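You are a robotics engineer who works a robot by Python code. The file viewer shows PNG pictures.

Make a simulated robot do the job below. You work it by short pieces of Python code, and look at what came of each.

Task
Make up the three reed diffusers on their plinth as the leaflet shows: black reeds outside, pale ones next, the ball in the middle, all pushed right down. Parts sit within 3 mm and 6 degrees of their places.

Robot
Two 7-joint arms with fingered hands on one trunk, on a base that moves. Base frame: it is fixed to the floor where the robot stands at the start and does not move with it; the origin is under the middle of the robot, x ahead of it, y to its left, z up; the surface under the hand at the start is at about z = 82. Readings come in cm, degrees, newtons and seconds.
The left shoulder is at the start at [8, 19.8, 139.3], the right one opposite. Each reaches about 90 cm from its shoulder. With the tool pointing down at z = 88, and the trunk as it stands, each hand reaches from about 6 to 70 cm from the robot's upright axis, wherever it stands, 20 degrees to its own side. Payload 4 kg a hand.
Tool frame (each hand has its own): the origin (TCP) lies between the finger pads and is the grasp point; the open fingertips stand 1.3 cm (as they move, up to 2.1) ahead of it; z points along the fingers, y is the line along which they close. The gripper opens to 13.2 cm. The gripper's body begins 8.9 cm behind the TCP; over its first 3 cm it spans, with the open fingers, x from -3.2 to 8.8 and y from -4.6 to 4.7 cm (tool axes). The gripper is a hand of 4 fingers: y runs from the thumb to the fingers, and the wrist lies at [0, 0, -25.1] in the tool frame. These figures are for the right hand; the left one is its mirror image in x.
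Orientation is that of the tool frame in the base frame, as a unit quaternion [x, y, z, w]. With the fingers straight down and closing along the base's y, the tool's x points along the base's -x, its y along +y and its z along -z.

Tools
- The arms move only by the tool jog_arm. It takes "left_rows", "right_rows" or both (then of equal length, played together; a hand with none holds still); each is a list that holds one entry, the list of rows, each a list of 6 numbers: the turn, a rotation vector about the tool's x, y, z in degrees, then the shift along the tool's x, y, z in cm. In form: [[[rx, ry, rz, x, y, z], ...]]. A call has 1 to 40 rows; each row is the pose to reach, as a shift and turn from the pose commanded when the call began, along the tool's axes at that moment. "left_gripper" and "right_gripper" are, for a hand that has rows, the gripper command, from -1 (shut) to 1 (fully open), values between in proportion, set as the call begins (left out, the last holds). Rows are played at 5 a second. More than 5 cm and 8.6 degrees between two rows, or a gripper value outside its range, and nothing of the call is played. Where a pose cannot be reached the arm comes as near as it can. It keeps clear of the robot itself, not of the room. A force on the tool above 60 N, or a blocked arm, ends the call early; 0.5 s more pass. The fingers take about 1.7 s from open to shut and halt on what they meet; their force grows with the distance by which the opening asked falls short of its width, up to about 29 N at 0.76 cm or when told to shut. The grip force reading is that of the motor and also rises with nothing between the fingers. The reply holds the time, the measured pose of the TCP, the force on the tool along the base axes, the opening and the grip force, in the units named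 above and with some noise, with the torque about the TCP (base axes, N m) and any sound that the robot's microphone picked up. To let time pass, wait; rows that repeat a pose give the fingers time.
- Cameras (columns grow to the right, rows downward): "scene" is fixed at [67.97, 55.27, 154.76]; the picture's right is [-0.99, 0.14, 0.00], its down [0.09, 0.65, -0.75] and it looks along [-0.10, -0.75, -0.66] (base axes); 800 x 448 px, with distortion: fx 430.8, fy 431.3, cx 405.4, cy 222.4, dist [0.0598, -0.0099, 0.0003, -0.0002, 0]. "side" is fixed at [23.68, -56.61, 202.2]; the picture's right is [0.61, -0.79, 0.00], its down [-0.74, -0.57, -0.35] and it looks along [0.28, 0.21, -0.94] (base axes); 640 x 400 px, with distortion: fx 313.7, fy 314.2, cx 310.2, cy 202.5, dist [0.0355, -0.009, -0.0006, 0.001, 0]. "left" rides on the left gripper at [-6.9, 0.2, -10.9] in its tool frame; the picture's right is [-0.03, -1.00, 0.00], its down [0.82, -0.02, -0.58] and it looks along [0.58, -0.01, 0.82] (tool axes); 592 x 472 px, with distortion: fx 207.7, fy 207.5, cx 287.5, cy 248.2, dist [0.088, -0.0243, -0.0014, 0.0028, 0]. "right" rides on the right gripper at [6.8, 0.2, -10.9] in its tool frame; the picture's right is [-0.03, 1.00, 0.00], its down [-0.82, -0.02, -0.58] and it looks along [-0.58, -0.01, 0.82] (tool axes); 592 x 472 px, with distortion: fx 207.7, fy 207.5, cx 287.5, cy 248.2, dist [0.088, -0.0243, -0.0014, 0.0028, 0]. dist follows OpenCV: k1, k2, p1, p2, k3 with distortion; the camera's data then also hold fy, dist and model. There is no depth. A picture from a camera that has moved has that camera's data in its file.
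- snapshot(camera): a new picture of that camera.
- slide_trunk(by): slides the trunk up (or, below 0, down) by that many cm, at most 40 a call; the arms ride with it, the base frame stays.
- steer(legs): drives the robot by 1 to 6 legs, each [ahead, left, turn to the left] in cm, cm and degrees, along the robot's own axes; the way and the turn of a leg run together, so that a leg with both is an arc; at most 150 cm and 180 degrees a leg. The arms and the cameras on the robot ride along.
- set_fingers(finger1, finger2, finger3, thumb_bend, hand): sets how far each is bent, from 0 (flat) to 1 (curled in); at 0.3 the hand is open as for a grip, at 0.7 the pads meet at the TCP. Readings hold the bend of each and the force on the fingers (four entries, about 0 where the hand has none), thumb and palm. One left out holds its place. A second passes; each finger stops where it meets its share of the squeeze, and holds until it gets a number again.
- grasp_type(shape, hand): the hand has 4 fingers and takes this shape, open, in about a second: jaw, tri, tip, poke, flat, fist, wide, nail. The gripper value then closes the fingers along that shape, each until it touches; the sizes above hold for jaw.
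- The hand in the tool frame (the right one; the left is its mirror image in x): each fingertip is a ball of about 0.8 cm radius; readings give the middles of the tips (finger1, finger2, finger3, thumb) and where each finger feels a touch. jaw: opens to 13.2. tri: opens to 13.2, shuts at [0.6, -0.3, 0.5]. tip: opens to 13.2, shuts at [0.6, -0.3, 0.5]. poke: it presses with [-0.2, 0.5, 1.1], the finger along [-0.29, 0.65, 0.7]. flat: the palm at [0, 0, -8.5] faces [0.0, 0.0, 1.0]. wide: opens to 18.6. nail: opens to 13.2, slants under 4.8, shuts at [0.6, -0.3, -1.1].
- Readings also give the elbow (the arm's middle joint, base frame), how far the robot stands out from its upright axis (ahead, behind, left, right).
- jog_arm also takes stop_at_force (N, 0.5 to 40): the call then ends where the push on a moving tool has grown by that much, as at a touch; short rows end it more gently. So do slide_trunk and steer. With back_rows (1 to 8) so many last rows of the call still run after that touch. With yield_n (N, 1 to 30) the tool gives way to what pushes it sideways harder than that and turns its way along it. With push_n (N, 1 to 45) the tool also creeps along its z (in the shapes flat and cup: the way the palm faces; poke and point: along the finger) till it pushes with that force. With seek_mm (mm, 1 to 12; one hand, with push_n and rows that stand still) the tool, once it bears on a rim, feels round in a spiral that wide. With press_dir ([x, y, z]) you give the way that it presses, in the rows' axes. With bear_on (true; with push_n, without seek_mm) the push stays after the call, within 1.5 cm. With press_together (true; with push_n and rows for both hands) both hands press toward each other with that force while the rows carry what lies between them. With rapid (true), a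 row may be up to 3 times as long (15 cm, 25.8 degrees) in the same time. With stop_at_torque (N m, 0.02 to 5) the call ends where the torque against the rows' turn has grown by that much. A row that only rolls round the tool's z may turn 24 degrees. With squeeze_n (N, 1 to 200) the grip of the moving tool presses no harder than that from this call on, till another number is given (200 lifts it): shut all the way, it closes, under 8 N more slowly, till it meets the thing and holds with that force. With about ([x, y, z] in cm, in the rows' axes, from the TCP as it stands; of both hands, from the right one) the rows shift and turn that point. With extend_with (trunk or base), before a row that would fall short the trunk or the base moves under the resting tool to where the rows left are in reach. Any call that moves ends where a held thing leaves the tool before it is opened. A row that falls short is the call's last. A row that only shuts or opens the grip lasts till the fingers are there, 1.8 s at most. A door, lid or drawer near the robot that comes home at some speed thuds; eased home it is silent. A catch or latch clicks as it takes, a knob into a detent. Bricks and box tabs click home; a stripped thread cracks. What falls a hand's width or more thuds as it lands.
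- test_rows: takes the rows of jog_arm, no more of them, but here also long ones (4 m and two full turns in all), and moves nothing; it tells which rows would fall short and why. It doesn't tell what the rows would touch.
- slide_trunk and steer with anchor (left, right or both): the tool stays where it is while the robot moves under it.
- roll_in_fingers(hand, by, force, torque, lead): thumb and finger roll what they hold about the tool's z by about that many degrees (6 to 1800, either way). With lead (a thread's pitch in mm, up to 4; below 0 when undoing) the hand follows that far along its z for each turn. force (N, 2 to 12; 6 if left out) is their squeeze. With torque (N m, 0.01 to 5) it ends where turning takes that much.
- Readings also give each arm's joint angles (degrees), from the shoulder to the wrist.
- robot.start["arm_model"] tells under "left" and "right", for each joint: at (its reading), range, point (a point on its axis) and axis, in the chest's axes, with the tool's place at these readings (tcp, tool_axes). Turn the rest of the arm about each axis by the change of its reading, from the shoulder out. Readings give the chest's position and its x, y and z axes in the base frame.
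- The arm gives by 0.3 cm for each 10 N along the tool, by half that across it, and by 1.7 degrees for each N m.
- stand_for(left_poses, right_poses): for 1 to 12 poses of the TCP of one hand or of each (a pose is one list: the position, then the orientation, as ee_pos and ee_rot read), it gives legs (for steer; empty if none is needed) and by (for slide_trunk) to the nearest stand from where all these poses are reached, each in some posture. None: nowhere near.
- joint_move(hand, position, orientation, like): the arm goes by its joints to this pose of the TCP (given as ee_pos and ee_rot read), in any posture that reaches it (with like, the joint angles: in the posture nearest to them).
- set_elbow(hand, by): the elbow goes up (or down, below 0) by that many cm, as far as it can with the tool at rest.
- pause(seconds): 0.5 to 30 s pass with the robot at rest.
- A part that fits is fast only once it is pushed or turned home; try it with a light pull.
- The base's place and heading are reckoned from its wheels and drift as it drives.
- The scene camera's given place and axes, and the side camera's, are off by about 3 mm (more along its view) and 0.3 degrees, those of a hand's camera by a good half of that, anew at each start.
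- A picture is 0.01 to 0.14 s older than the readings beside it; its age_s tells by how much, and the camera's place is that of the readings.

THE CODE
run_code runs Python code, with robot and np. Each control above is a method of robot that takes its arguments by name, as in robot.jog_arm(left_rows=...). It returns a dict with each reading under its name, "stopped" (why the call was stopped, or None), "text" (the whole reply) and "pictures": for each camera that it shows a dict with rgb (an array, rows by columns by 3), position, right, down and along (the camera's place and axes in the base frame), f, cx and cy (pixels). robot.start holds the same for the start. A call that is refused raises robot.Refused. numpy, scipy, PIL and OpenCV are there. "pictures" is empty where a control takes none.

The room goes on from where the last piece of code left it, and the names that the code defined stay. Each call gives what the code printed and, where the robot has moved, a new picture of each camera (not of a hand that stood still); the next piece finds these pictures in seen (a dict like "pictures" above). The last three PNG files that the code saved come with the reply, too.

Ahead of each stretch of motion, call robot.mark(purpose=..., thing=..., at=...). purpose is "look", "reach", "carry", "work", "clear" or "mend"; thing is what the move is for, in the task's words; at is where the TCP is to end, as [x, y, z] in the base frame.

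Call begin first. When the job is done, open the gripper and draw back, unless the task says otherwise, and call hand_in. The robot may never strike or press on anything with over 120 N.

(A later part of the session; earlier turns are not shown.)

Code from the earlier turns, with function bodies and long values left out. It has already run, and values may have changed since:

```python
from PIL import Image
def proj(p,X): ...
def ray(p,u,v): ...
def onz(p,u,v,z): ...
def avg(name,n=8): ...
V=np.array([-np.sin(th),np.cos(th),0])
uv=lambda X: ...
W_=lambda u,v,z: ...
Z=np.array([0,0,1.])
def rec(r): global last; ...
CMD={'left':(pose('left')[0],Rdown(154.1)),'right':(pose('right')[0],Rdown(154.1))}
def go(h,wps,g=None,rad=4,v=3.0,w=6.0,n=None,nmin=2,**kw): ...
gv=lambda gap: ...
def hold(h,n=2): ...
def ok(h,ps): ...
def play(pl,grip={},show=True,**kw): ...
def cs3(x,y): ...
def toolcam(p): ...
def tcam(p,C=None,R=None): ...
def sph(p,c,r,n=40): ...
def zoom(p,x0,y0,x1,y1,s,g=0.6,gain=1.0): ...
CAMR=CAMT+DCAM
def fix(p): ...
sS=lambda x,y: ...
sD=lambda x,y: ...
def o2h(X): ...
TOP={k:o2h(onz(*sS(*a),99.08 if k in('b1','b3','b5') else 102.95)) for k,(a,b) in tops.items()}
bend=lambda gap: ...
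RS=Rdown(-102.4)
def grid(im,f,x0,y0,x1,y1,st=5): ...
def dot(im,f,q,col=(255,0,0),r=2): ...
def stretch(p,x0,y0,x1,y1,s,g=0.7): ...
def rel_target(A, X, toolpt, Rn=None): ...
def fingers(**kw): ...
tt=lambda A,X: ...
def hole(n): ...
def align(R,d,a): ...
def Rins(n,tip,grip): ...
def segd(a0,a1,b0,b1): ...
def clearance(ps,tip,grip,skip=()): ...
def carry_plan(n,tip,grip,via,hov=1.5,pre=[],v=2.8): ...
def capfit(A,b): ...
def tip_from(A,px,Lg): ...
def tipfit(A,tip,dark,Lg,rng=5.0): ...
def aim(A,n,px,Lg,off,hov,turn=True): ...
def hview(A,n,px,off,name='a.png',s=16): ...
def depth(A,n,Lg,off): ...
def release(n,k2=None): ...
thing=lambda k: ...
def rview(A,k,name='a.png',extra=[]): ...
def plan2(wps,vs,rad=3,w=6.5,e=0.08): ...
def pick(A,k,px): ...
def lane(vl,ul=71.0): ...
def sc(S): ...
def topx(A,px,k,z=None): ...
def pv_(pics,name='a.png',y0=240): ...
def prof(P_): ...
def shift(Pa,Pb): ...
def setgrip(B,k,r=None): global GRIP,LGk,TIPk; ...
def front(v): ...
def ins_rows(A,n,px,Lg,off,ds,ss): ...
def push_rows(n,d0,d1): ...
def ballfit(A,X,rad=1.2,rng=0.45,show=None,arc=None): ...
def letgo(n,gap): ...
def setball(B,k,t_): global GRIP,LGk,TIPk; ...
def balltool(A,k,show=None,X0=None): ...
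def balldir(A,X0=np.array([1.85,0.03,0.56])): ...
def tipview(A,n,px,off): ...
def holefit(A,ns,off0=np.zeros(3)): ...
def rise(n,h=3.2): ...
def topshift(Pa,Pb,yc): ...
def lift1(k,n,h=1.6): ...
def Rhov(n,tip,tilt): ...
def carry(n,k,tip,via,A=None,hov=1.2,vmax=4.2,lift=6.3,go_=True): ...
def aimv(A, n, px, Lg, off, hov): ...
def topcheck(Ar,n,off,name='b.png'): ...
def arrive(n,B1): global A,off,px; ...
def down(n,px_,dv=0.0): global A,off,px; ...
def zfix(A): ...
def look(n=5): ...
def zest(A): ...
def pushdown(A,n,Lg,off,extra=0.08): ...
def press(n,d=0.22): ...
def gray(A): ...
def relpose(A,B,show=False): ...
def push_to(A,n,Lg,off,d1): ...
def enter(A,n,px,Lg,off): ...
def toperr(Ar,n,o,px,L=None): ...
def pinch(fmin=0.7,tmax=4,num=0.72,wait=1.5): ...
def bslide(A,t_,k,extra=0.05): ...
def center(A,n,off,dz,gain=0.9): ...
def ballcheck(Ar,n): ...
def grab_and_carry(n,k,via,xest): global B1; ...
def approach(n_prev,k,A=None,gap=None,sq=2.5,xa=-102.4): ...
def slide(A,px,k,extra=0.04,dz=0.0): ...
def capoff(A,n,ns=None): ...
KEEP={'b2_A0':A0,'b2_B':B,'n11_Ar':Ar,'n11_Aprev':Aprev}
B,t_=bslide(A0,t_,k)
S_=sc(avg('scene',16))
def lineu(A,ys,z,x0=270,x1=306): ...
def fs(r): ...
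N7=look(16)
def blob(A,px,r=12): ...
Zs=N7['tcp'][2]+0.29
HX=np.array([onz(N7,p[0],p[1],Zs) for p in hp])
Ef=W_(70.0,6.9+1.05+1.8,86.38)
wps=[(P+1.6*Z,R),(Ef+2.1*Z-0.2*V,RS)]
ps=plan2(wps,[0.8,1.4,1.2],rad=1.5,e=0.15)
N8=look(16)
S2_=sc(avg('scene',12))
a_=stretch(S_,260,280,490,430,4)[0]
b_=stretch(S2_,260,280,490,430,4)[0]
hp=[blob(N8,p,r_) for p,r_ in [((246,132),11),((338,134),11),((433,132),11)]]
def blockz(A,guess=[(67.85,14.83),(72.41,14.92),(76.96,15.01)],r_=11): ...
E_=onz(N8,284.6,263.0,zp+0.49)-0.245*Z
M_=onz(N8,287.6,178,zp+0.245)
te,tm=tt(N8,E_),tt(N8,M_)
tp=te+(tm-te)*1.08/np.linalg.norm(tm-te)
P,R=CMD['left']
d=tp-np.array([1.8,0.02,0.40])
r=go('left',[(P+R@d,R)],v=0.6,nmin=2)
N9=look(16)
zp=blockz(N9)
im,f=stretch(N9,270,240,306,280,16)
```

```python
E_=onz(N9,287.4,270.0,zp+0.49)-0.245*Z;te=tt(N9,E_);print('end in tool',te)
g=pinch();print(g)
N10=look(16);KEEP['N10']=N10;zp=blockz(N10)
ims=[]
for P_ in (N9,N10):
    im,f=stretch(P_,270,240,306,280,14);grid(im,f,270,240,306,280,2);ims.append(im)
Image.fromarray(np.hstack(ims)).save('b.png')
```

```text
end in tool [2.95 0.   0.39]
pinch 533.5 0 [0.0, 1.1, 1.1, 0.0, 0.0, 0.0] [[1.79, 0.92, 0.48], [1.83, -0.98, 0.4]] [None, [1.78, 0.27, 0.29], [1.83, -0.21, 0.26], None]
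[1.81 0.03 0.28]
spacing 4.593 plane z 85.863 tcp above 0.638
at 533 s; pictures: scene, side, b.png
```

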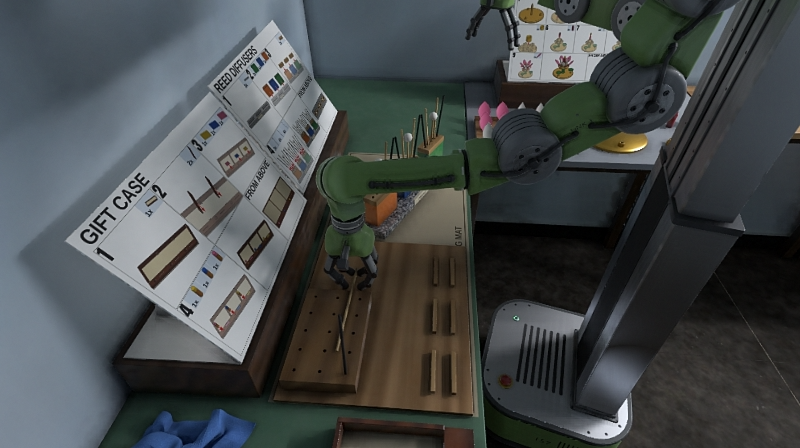

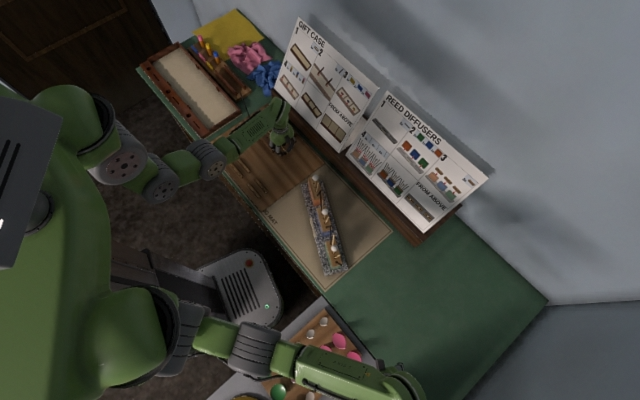

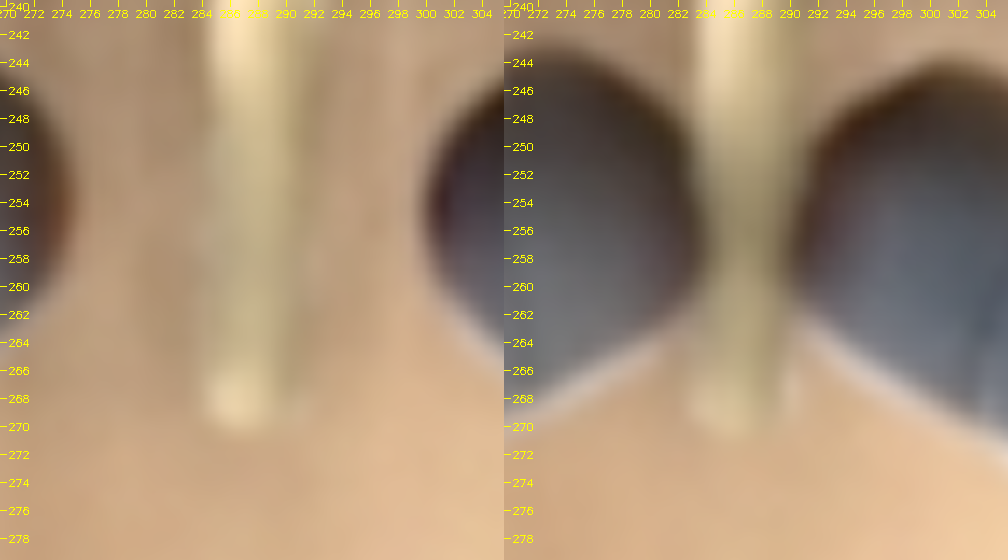

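```python
r=rec(robot.pause(seconds=0.5));fs(r)
N11=look(16);KEEP['N11']=N11;zp=blockz(N11)
ims=[]
for P_ in (N9,N10,N11):
    im,f=stretch(P_,276,250,300,280,16);grid(im,f,276,250,300,280,2);ims.append(im)
Image.fromarray(np.hstack(ims)).save('b.png')
for P_ in (N9,N10,N11):
    g_=np.asarray(P_['rgb'],float);print(np.round((g_[264:276,285:289,1]/g_[264:276,285:289,0]).mean(1),3))
# width of reed at fixed rows
for P_ in (N9,N10,N11):
    g_=np.asarray(P_['rgb'],float)[...,1];o_=[]
    for y in (10,100,170):
        pr=g_[y-5:y+6,278:316].mean(0);d=np.gradient(pr);xs=np.arange(278,316)
        i=np.argmax(d);j=np.argmin(d);c=lambda i,s:(xs[i-2:i+3]*np.clip(s*d[i-2:i+3],0,None)**2).sum()/(np.clip(s*d[i-2:i+3],0,None)**2).sum()
        o_.append((round(c(i,1),2),round(c(j,-1),2)))
    print(o_)
```

```text
{'left_finger_gap': 1.72, 'left_bend': [0.65, 0.69, 0.7, 0.66], 'left_finger forces': [0.0, 1.1, 1.1, 0.0, 0.0, 0.1], 'left_fingertips': [[-1.82, 1.59, 0.61], [1.79, 0.92, 0.48], [1.83, -0.98, 0.4], [-1.88, -1.6, 0.62]], 'left_touch': [None, [1.78, 0.25, 0.28], [1.76, -0.2, 0.29], None]}
spacing 4.592 plane z 85.859 tcp above 0.642
[0.86 0.86 0.86 0.86 0.85 0.84 0.81 0.78 0.77 0.76 0.76 0.77]
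[0.86 0.86 0.86 0.86 0.86 0.85 0.83 0.8  0.78 0.77 0.77 0.77]
[0.86 0.86 0.86 0.86 0.85 0.84 0.82 0.79 0.78 0.77 0.77 0.77]
[(np.float64(293.31), np.float64(307.66)), (np.float64(289.98), np.float64(301.61)), (np.float64(287.51), np.float64(297.29))]
[(np.float64(291.93), np.float64(306.2)), (np.float64(288.51), np.float64(300.09)), (np.float64(286.14), np.float64(295.64))]
[(np.float64(291.95), np.float64(306.18)), (np.float64(288.51), np.float64(300.06)), (np.float64(286.14), np.float64(295.69))]
at 534 s; pictures: scene, side, b.png
```

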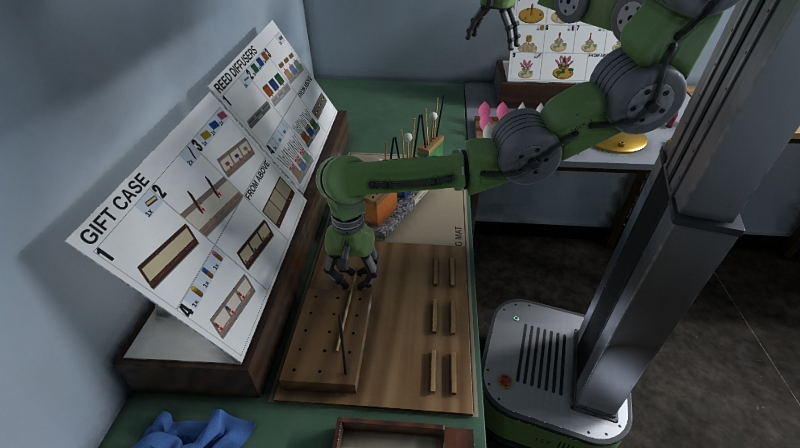

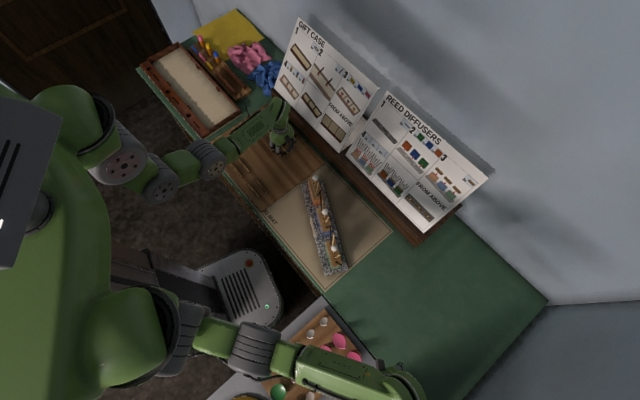

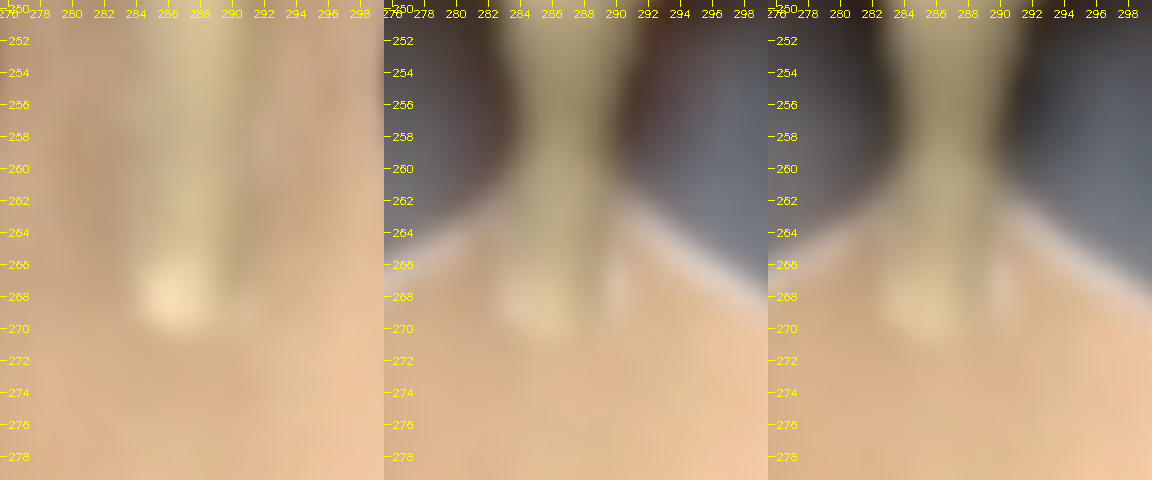

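```python
r=play({'left':hold('left',1)},{'left':gv(1.6)},show=False);fs(r);print(r['stopped'])
P,R=CMD['left']
r=play({'left':[(P+0.15*Z+R@np.array([0,0.05,0]),R)]});fs(r)
N12=look(16);KEEP['N12']=N12;zp=blockz(N12)
im,f=stretch(N12,270,240,306,280,14);grid(im,f,270,240,306,280,2);Image.fromarray(im).save('b.png')
```

```text
{'left_finger_gap': 1.32, 'left_bend': [0.65, 0.69, 0.69, 0.65], 'left_finger forces': [0.0, 0.1, 0.2, 0.1, 0.1, 0.1], 'left_fingertips': [[-1.76, 1.73, 0.44], [1.77, 1.04, 0.56], [1.79, -0.97, 0.34], [-1.87, -1.71, 0.63]]}
None
left t 535.3 stop None P [70.4  -5.4  86.52] xang -101.9 z [0.0016, 0.0013, -1.0] F [0.2, 0.0, 0.4] gap 1.48 grip 0.2 q [21.2, 5.5, 39.9, 40.9, 147.4, 104.0, -39.9]
   err [0.17 0.13 0.25] [ 0.07 -0.09  0.47]
{'left_finger_gap': 1.48, 'left_bend': [0.65, 0.66, 0.66, 0.65], 'left_finger forces': [0.0, 0.0, 0.0, 0.0, 0.0, 0.0], 'left_fingertips': [[-1.8, 1.62, 0.51], [1.77, 1.56, 0.45], [1.76, -1.54, 0.45], [-1.96, -1.62, 0.63]]}
spacing 4.551 plane z 85.756 tcp above 0.784
at 535 s; pictures: scene, side, b.png
```

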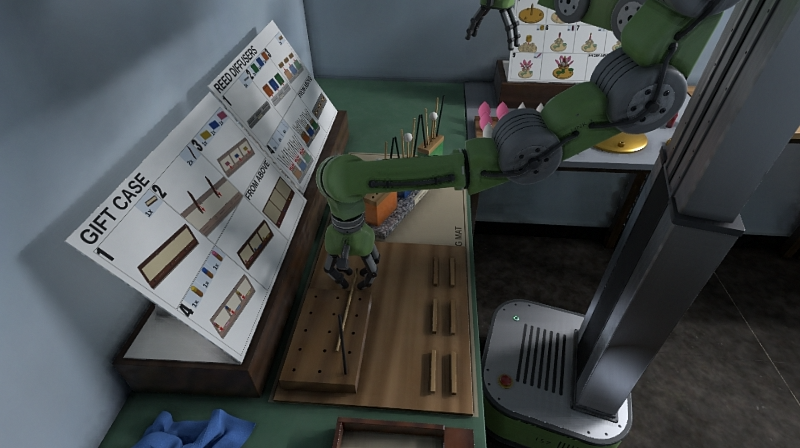

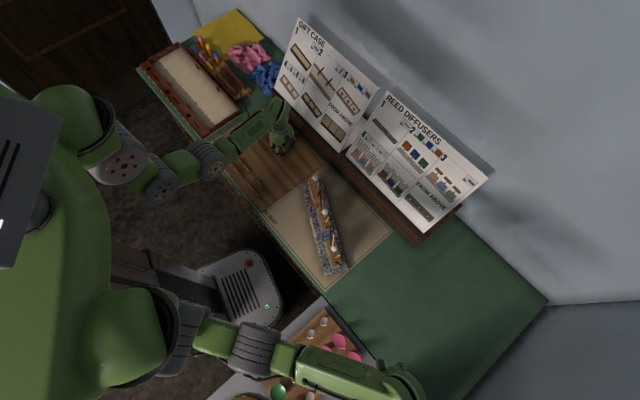

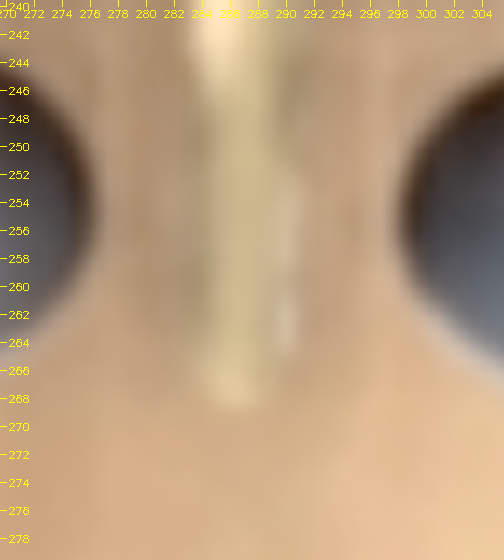

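```python
E_=onz(N12,286.8,268.6,zp+0.49)-0.245*Z;te=tt(N12,E_);print('end in tool',te)
g=pinch();print(g)
N13=look(16);KEEP['N13']=N13;zp=blockz(N13)
ims=[]
for P_ in (N12,N13):
    im,f=stretch(P_,270,240,306,280,14);grid(im,f,270,240,306,280,2);ims.append(im)
Image.fromarray(np.hstack(ims)).save('b.png')
S2_=sc(avg('scene',12));im,f=stretch(S2_,320,300,370,380,10);grid(im,f,320,300,370,380,5);Image.fromarray(im).save('a.png')
```

```text
end in tool [2.95 0.04 0.53]
pinch 537.8 0 [0.0, 1.1, 1.2, 0.1, 0.1, 0.1] [[1.78, 1.01, 0.54], [1.83, -0.9, 0.37]] [None, [1.86, 0.32, 0.58], [1.79, -0.24, 0.49], None]
[1.83 0.04 0.53]
spacing 4.554 plane z 85.766 tcp above 0.775
at 538 s; pictures: scene, side, b.png, a.png
```

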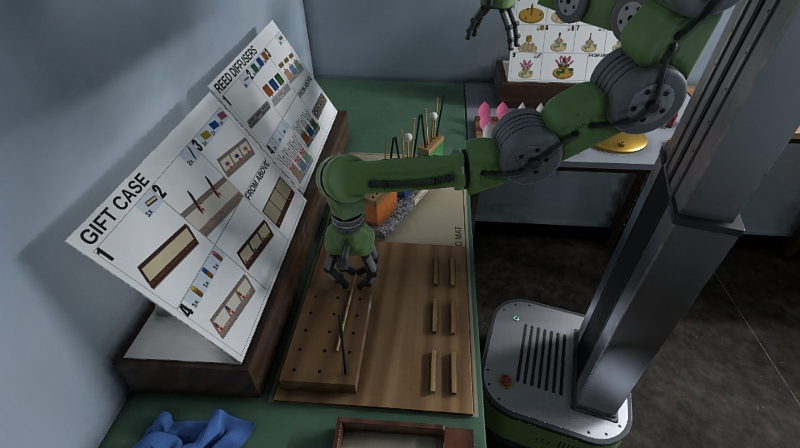

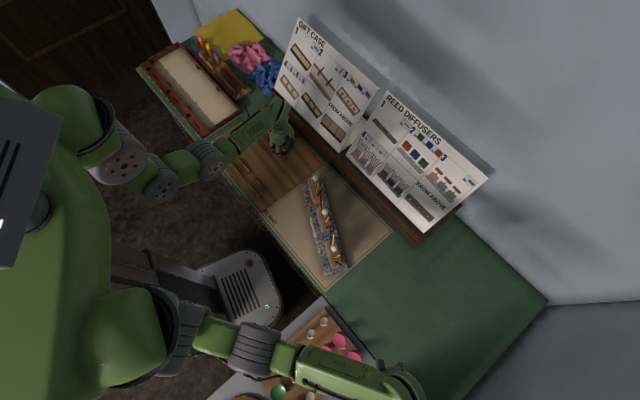

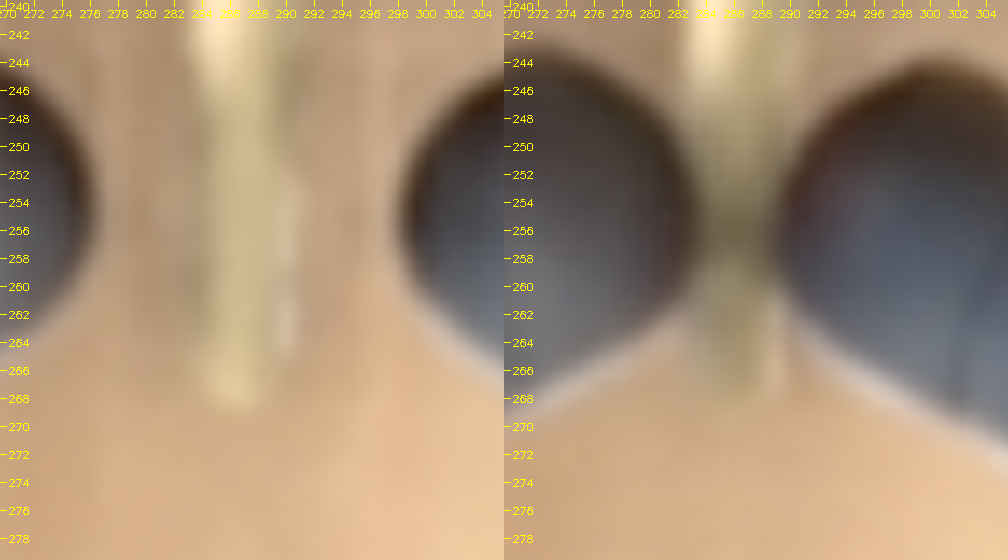

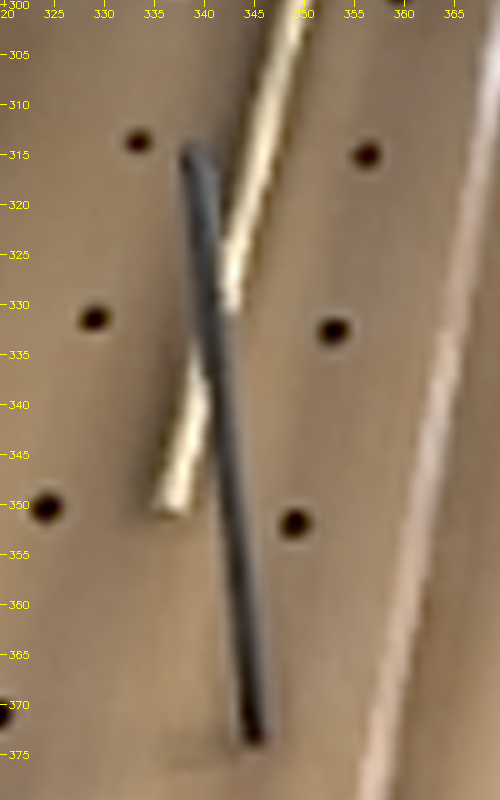

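```python
P0_,R0n=CMD['left'];Lr=20.08-1.15
def arcp(th): return P0_+13*(1-np.cos(th))*V+Lr*np.sin(th)*Z
robot.mark(purpose='mend',thing='fallen pale reed',at=[float(x) for x in arcp(np.pi/2)])
ps=[(arcp(np.radians(t)),R0n) for t in (1.5,4.5,8.5,12,14)]
full=[(arcp(np.radians(t)),R0n) for t in range(20,91,10)]
if ok('left',ps+full+[(arcp(np.pi/2)+4*Z,R0n)]):
    r=play({'left':ps});fs(r)
    N14=look(12);KEEP['N14']=N14
    ims=[]
    for P_ in (N13,N14):
        im,f=stretch(P_,270,240,306,280,14);grid(im,f,270,240,306,280,2);ims.append(im)
    Image.fromarray(np.hstack(ims)).save('b.png')
```

```text
left t 539.2 stop None P [70.38 -5.   91.18] xang -101.9 z [0.0016, 0.0013, -1.0] F [0.5, 0.4, -0.3] gap 1.75 grip 0.6 q [21.7, 1.8, 47.6, 43.5, 142.8, 113.3, -44.9]
   err [0.07 0.15 0.33] [ 0.07 -0.09  0.47]
    ['left_touch: [-, [1.9, 0.3, 0.5], [1.83, -0.21, 0.51], -]']
{'left_finger_gap': 1.75, 'left_bend': [0.65, 0.69, 0.7, 0.66], 'left_finger forces': [0.0, 1.2, 1.3, 0.1, 0.0, 0.0], 'left_fingertips': [[-1.8, 1.62, 0.51], [1.78, 1.01, 0.54], [1.83, -0.9, 0.37], [-1.96, -1.62, 0.63]], 'left_touch': [None, [1.9, 0.3, 0.5], [1.83, -0.21, 0.51], None]}
at 539 s; pictures: scene, left, side, b.png
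```

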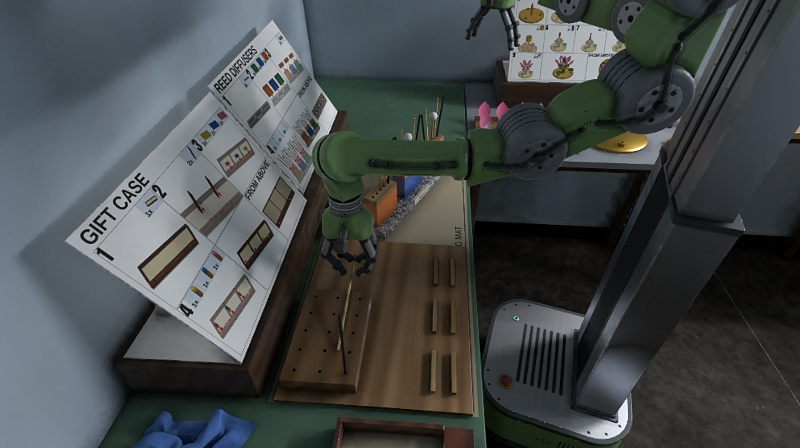

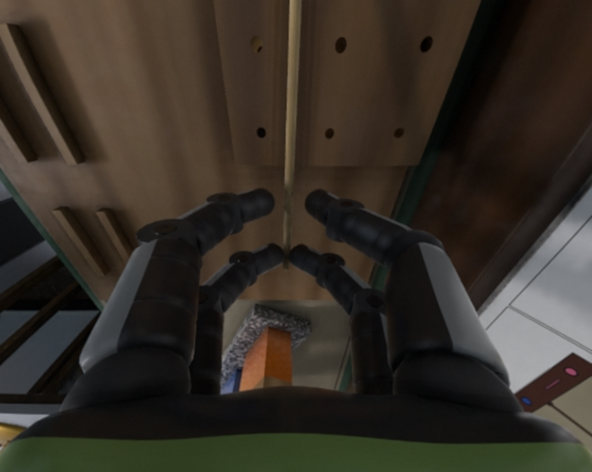

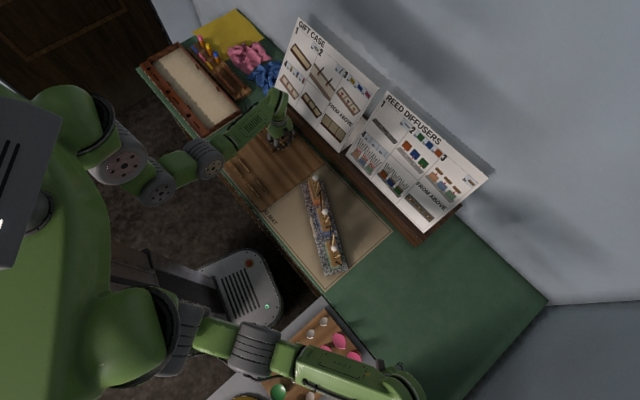

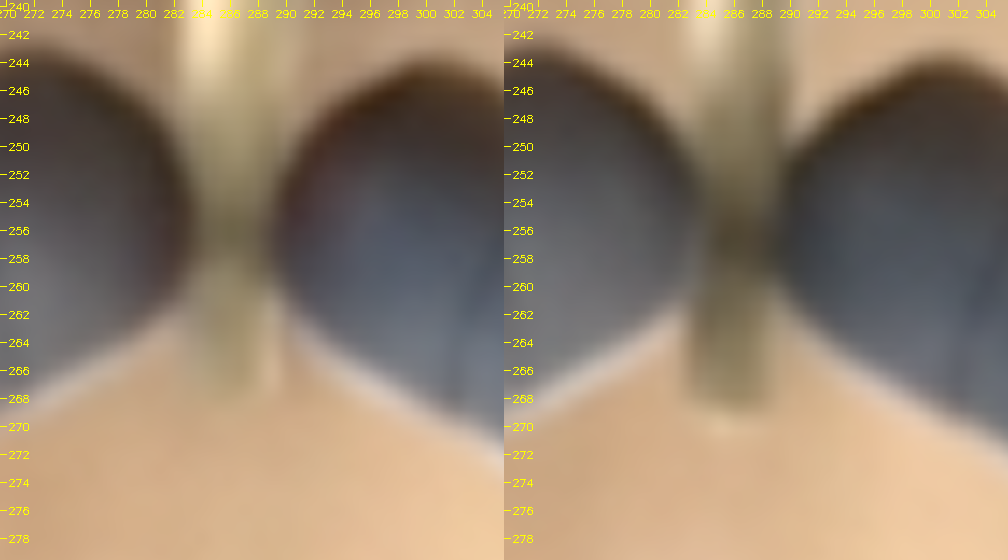

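```python
ps=[(arcp(np.radians(t)),R0n) for t in (12,8,4,1.5,0.3)]+[(P0_-0.03*Z,R0n)]
r=play({'left':ps});fs(r)
N15=look(16);KEEP['N15']=N15;zp=blockz(N15)
ims=[]
for P_ in (N13,N15):
    im,f=stretch(P_,270,240,306,280,14);grid(im,f,270,240,306,280,2);ims.append(im)
Image.fromarray(np.hstack(ims)).save('b.png')
```

```text
left t 540.7 stop None P [70.38 -5.52 86.43] xang -101.9 z [0.0016, 0.0013, -1.0] F [0.1, -1.3, 0.2] gap 1.75 grip 1.3 q [21.1, 5.8, 39.3, 41.2, 147.4, 104.1, -39.7]
   err [0.15 0.01 0.19] [ 0.07 -0.09  0.47]
    ['left_touch: [-, [1.81, 0.34, 0.46], [1.78, -0.22, 0.46], -]']
{'left_finger_gap': 1.75, 'left_bend': [0.65, 0.69, 0.7, 0.66], 'left_finger forces': [0.1, 1.3, 1.2, 0.1, 0.0, 0.1], 'left_fingertips': [[-1.8, 1.62, 0.51], [1.78, 1.01, 0.54], [1.83, -0.9, 0.37], [-1.96, -1.62, 0.63]], 'left_touch': [None, [1.81, 0.34, 0.46], [1.78, -0.22, 0.46], None]}
spacing 4.556 plane z 85.770 tcp above 0.699
at 541 s; pictures: scene, left, side, b.png
```

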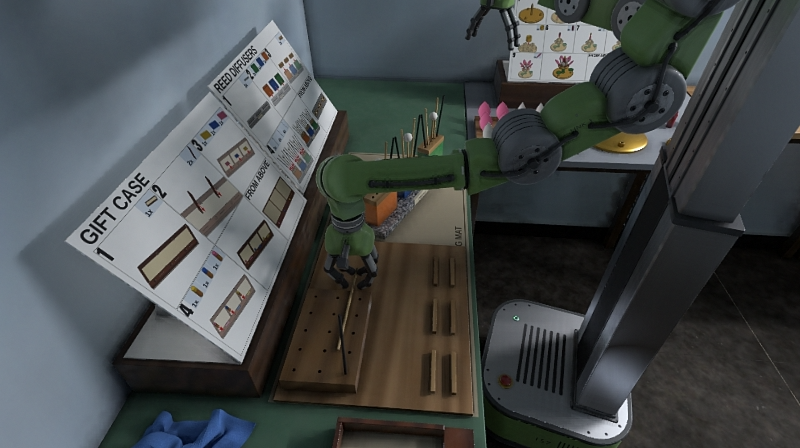

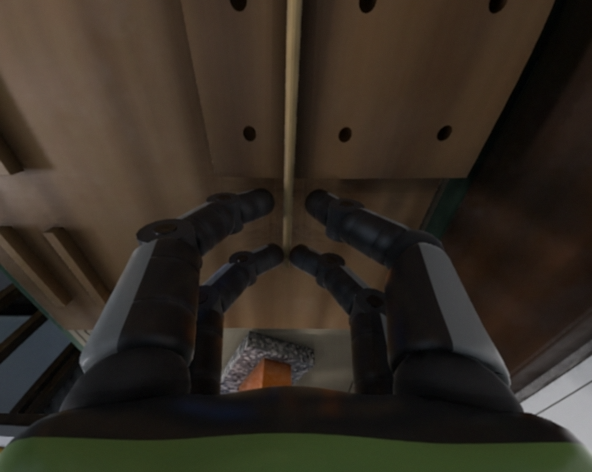

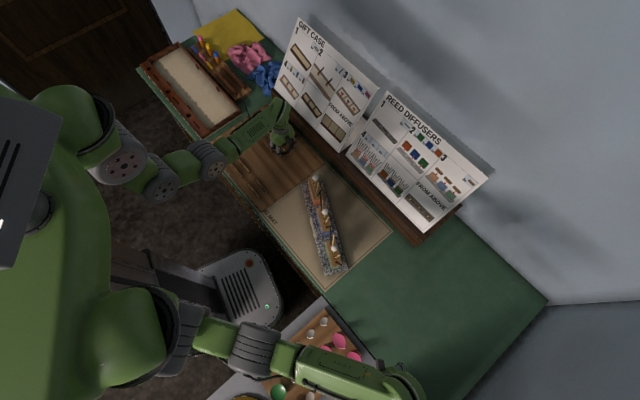

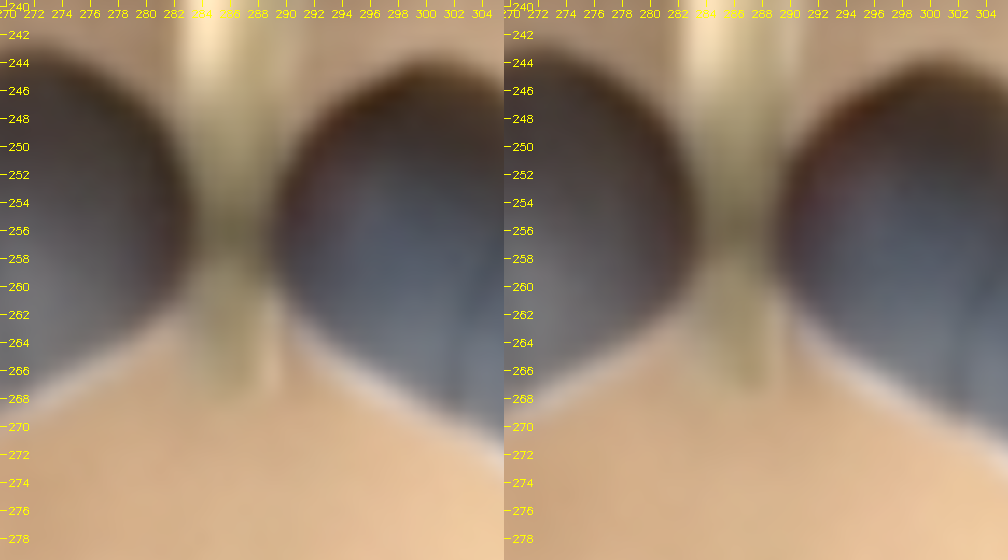

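```python
r=play({'left':hold('left',2)},{'left':gv(1.6)},show=False);fs(r);print(r['stopped'])
N16=look(16);zp=blockz(N16)
g=pinch();print(g)
N17=look(16);KEEP['N17']=N17;zp=blockz(N17)
ims=[]
for P_ in (N16,N17):
    im,f=stretch(P_,270,240,306,280,14);grid(im,f,270,240,306,280,2);ims.append(im)
Image.fromarray(np.hstack(ims)).save('b.png')
```

```text
{'left_finger_gap': 1.44, 'left_bend': [0.65, 0.68, 0.69, 0.65], 'left_finger forces': [0.0, 0.0, 0.0, 0.1, 0.0, 0.0], 'left_fingertips': [[-1.78, 1.73, 0.52], [1.76, 1.21, 0.43], [1.79, -1.11, 0.42], [-1.91, -1.72, 0.56]]}
None
spacing 4.560 plane z 85.781 tcp above 0.688
pinch 544.2 0 [0.0, 1.1, 1.1, 0.0, 0.0, 0.1] [[1.9, 0.84, 0.38], [1.78, -1.12, 0.51]] [None, [1.84, 0.09, 0.39], [1.97, -0.4, 0.37], None]
[ 1.91 -0.16  0.38]
spacing 4.562 plane z 85.785 tcp above 0.688
at 544 s; pictures: scene, side, b.png
```

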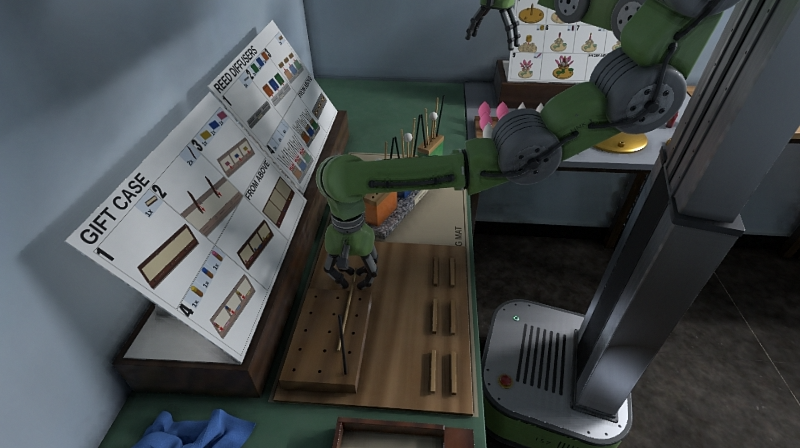

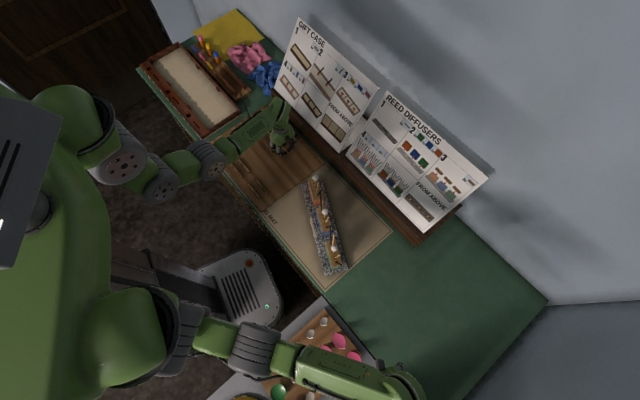

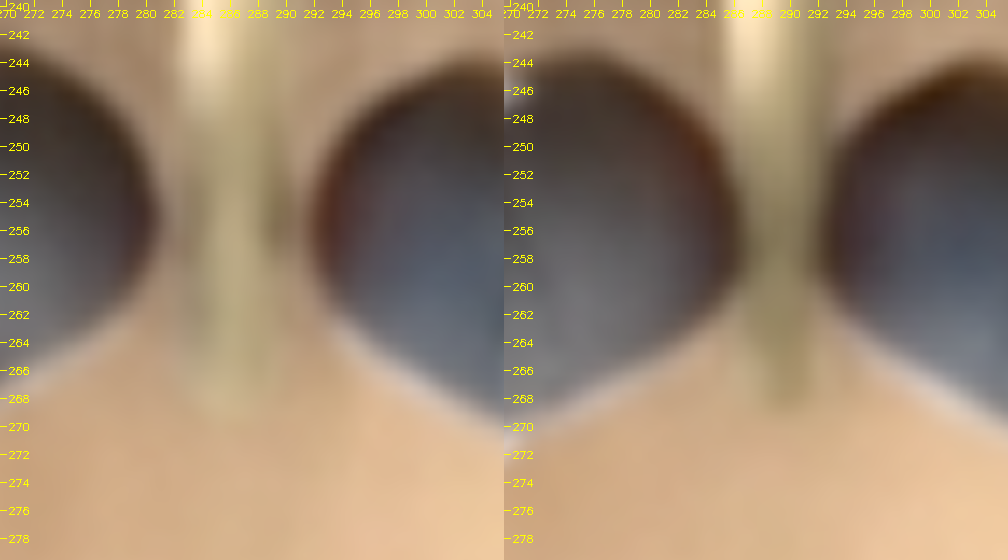

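```python
P0_,R0n=CMD['left'];P0_=P0_+0.15*Z
ths=[1.5,5,10,16,23,30,37,44,51,58,65,71,77,82,86,89]
ps=[(arcp(np.radians(t)),R0n) for t in ths]
Pe=arcp(np.pi/2)
ps+=[(Pe+0.1*V+0.05*Z,R0n),(Pe+0.15*V+0.3*Z,R0n),(Pe+0.15*V+0.8*Z,R0n)]
if ok('left',ps):
    r=play({'left':ps});fs(r)
    N18=look(12);KEEP['N18']=N18
    pv_([B,N18],'b.png',y0=244)
    Image.fromarray(stretch(N18,250,140,330,290,6)[0]).save('a.png')
```

```text
left t 548.3 stop None P [ 73.17   7.57 106.41] xang -101.9 z [0.0016, 0.0013, -1.0] F [-1.1, 0.0, 0.3] gap 1.72 grip 0.9 q [36.5, 8.2, 66.5, 33.2, 127.9, 137.6, -74.6]
   err [0.12 0.26 0.29] [ 0.07 -0.09  0.54]
    ['left_touch: [-, [1.85, 0.03, 0.41], [1.76, -0.37, 0.38], -]']
{'left_finger_gap': 1.72, 'left_bend': [0.65, 0.7, 0.69, 0.66], 'left_finger forces': [0.0, 1.1, 1.1, 0.0, 0.0, 0.0], 'left_fingertips': [[-1.81, 1.61, 0.54], [1.9, 0.84, 0.38], [1.78, -1.12, 0.51], [-1.86, -1.67, 0.59]], 'left_touch': [None, [1.85, 0.03, 0.41], [1.76, -0.37, 0.38], None]}
at 548 s; pictures: scene, left, side, b.png, a.png
```

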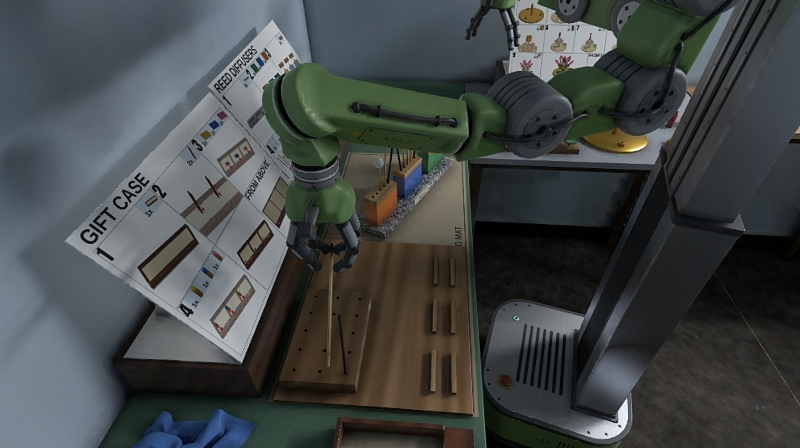

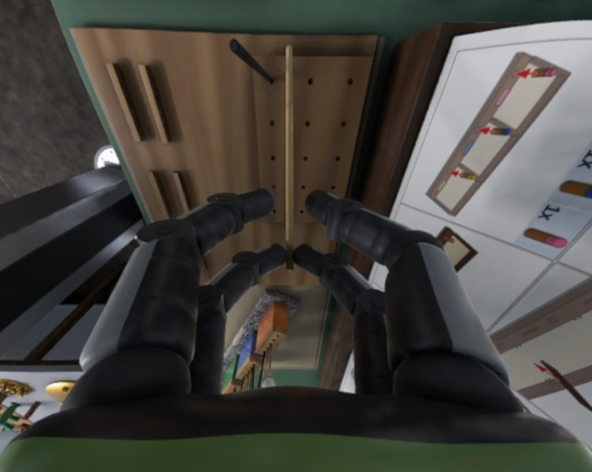

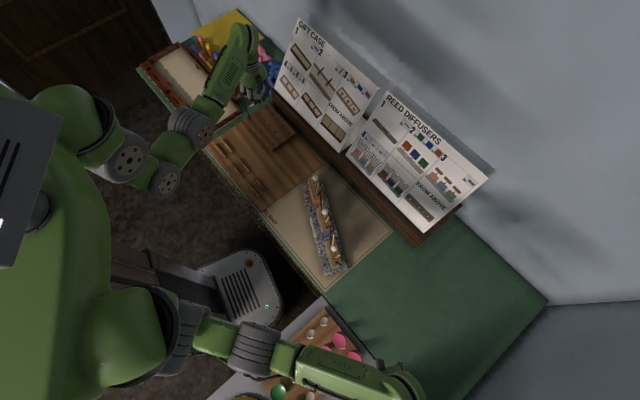

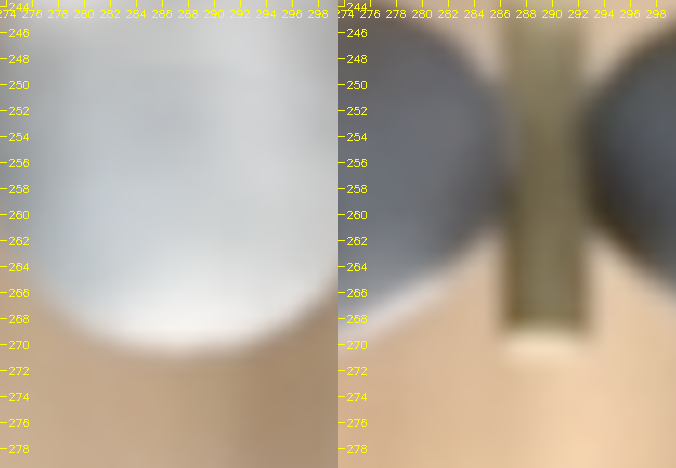

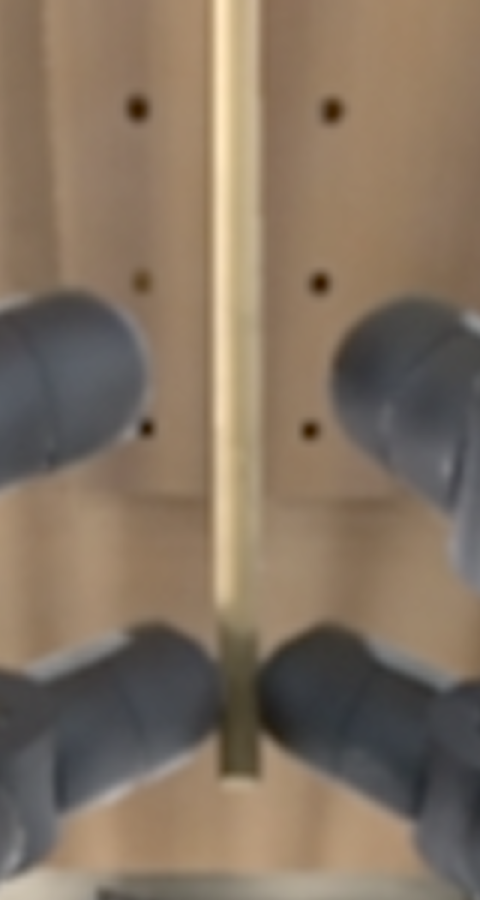

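```python
im,f=stretch(N18,274,34,304,64,14);grid(im,f,274,34,304,64,2)
im2,f=stretch(N18,220,28,284,92,7);grid(im2,f,220,28,284,92,4)
Image.fromarray(np.hstack([im,im2[:im.shape[0]]])).save('a.png')
Gp=np.array([1.8,-0.16,0.41]);pc=tcam(N18,CAMR)
def onsphere(pc,px,G,L):
    C,w=ray(pc,*px);b=(G-C)@w;D=b*b-((G-C)@(G-C)-L*L);return C+w*(b+np.sqrt(D))
tp=onsphere(pc,(289.2,46),Gp,18.95);d_=(tp-Gp)/18.95;print(tp,d_,np.degrees(np.arctan2(-d_[0],d_[2])))
C,w=ray(pc,289.4,269.7);s=np.linalg.lstsq(np.c_[w,d_],Gp-C,rcond=None)[0];print('stub',s[1])
print('tip world',uv(N18['tcp']+N18['R']@tp),'pinch',uv(N18['tcp']+N18['R']@Gp))
S2_=sc(avg('scene',12));print(proj(S2_,N18['tcp']+N18['R']@tp))
```

```text
[-9.92  0.21 15.3 ] [-0.62  0.02  0.79] 38.21943613477621
stub 1.0364948972090926
tip world [69.54 33.04 91.09] pinch [ 70.    21.3  105.95]
[327.7  365.68]
at 548 s; pictures: a.png
```

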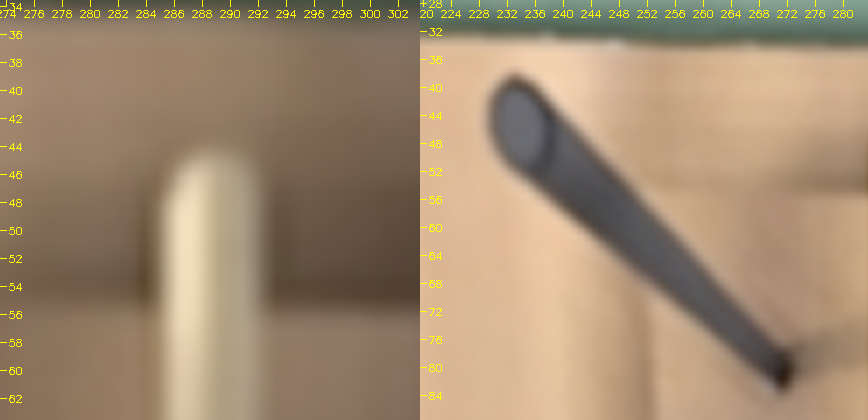

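```python
Xf=onz(N18,233.8,45.0,102.91);print('f5 top',uv(Xf),uv(TOP['f5']),uv(onz(N18,271.5,81,85.75)))
for nm,P_,px_ in [('N9',N9,(320,181.8)),('N17',N17,(320,178.8))]: print(nm,'edge',uv(onz(P_,px_[0],px_[1],85.8)))
P,R=CMD['left'];Gw=R@Gp
dP=N18['tcp']-P;print('actual-cmd',dP)
Lr=19.04;ph0=np.radians(38.2);ve=12.85-0.25;zt=84.25
def pin(ph,vt,zt_): return W_(70.0,vt-Lr*np.sin(ph),zt_+Lr*np.cos(ph))-Gw-np.array([0.1,0.15,0.15])
wps=[(pin(ph0,16,90.0),R),(pin(ph0,11.2,88.5),R),(pin(ph0,11.4,84.5),R)]
ps=plan2(wps,[1.5,3.6,2.5,1.0],rad=2.0,e=0.1)
arc=[(pin(ph0,12.1,zt),R)]+[(pin(np.radians(t),ve,zt),R) for t in (37,33.5,29,24,19,14,9.5,5.5,2.5,0.7,0)]
for p_,_ in ps+arc: print(uv(p_+Gw),end=' ')
print(ok('left',ps+arc),len(ps+arc))
```

```text
f5 top [ 66.88  31.45 102.91] [ 67.24  31.4  102.91] [67.64 30.92 85.75]
N9 edge [71.51 12.97 85.8 ]
N17 edge [71.51 12.87 85.8 ]
actual-cmd [0.1  0.25 0.24]
[ 69.94  20.48 105.68] [ 69.94  18.98 105.6 ] [ 69.94  17.24 105.51] [ 69.94  15.29 105.41] [ 69.94  13.1  105.29] [ 69.94  10.64 105.16] [ 69.93   7.88 105.02] [ 69.93   4.78 104.8 ] [ 69.93   1.73 104.08] [ 69.93  -0.36 102.76] [ 69.93  -0.62 100.94] [69.93 -0.56 99.7 ] [69.93 -0.54 99.31] [69.93  0.16 99.06] [69.93  0.97 99.31] [69.93  1.92 99.98] [ 69.93   3.2  100.75] [ 69.93   4.69 101.49] [ 69.93   6.23 102.1 ] [ 69.93   7.83 102.57] [ 69.93   9.29 102.88] [ 69.93  10.61 103.05] [ 69.93  11.6  103.12] [ 69.93  12.2  103.14] [ 69.93  12.43 103.14] True 25
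at 548 s; pictures: scene, side
```

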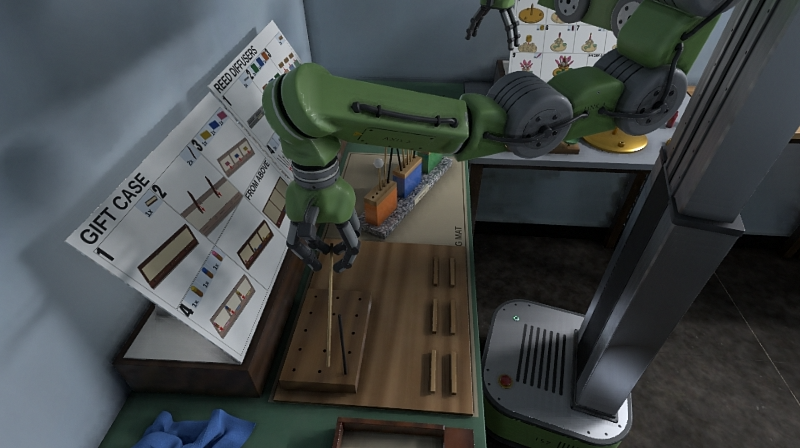

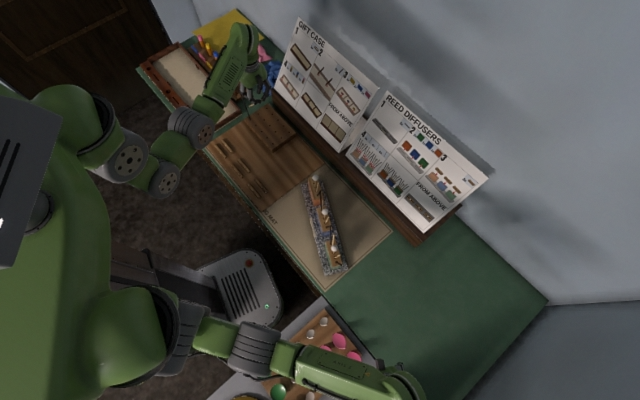

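```python
TOP['f5']=Xf.copy()
robot.mark(purpose='mend',thing='fallen pale reed',at=[float(x) for x in pin(0,ve,zt)])
wps=[(pin(ph0,16,90.5),R),(pin(ph0,11.5,89.5),R),(pin(ph0,11.4,87.3),R)]
ps=plan2(wps,[1.5,3.6,2.2,1.0],rad=2.0,e=0.12)
if ok('left',ps):
    r=play({'left':ps});fs(r)
    N19=look(12);KEEP['N19']=N19
    im,f=stretch(N19,266,30,314,110,9);grid(im,f,266,30,314,110,4);Image.fromarray(im).save('a.png')
    pv_([N18,N19],'b.png',y0=244)
```

```text
left t 551.0 stop None P [ 68.56 -13.7  102.75] xang -101.9 z [0.0003, 0.0028, -1.0] F [-0.2, -0.4, -0.6] gap 1.72 grip 0.9 q [10.7, -2.9, 66.3, 44.4, 127.8, 137.6, -48.9]
   err [0.14 0.05 0.23] [ 0.16 -0.02  0.54]
    ['left_touch: [-, [1.81, 0.12, 0.4], [1.79, -0.41, 0.49], -]']
{'left_finger_gap': 1.72, 'left_bend': [0.65, 0.7, 0.69, 0.66], 'left_finger forces': [0.0, 1.0, 1.0, 0.0, 0.0, 0.0], 'left_fingertips': [[-1.81, 1.61, 0.54], [1.9, 0.84, 0.38], [1.78, -1.12, 0.51], [-1.86, -1.67, 0.59]], 'left_touch': [None, [1.81, 0.12, 0.4], [1.79, -0.41, 0.49], None]}
at 551 s; pictures: scene, left, side, a.png, b.png
```

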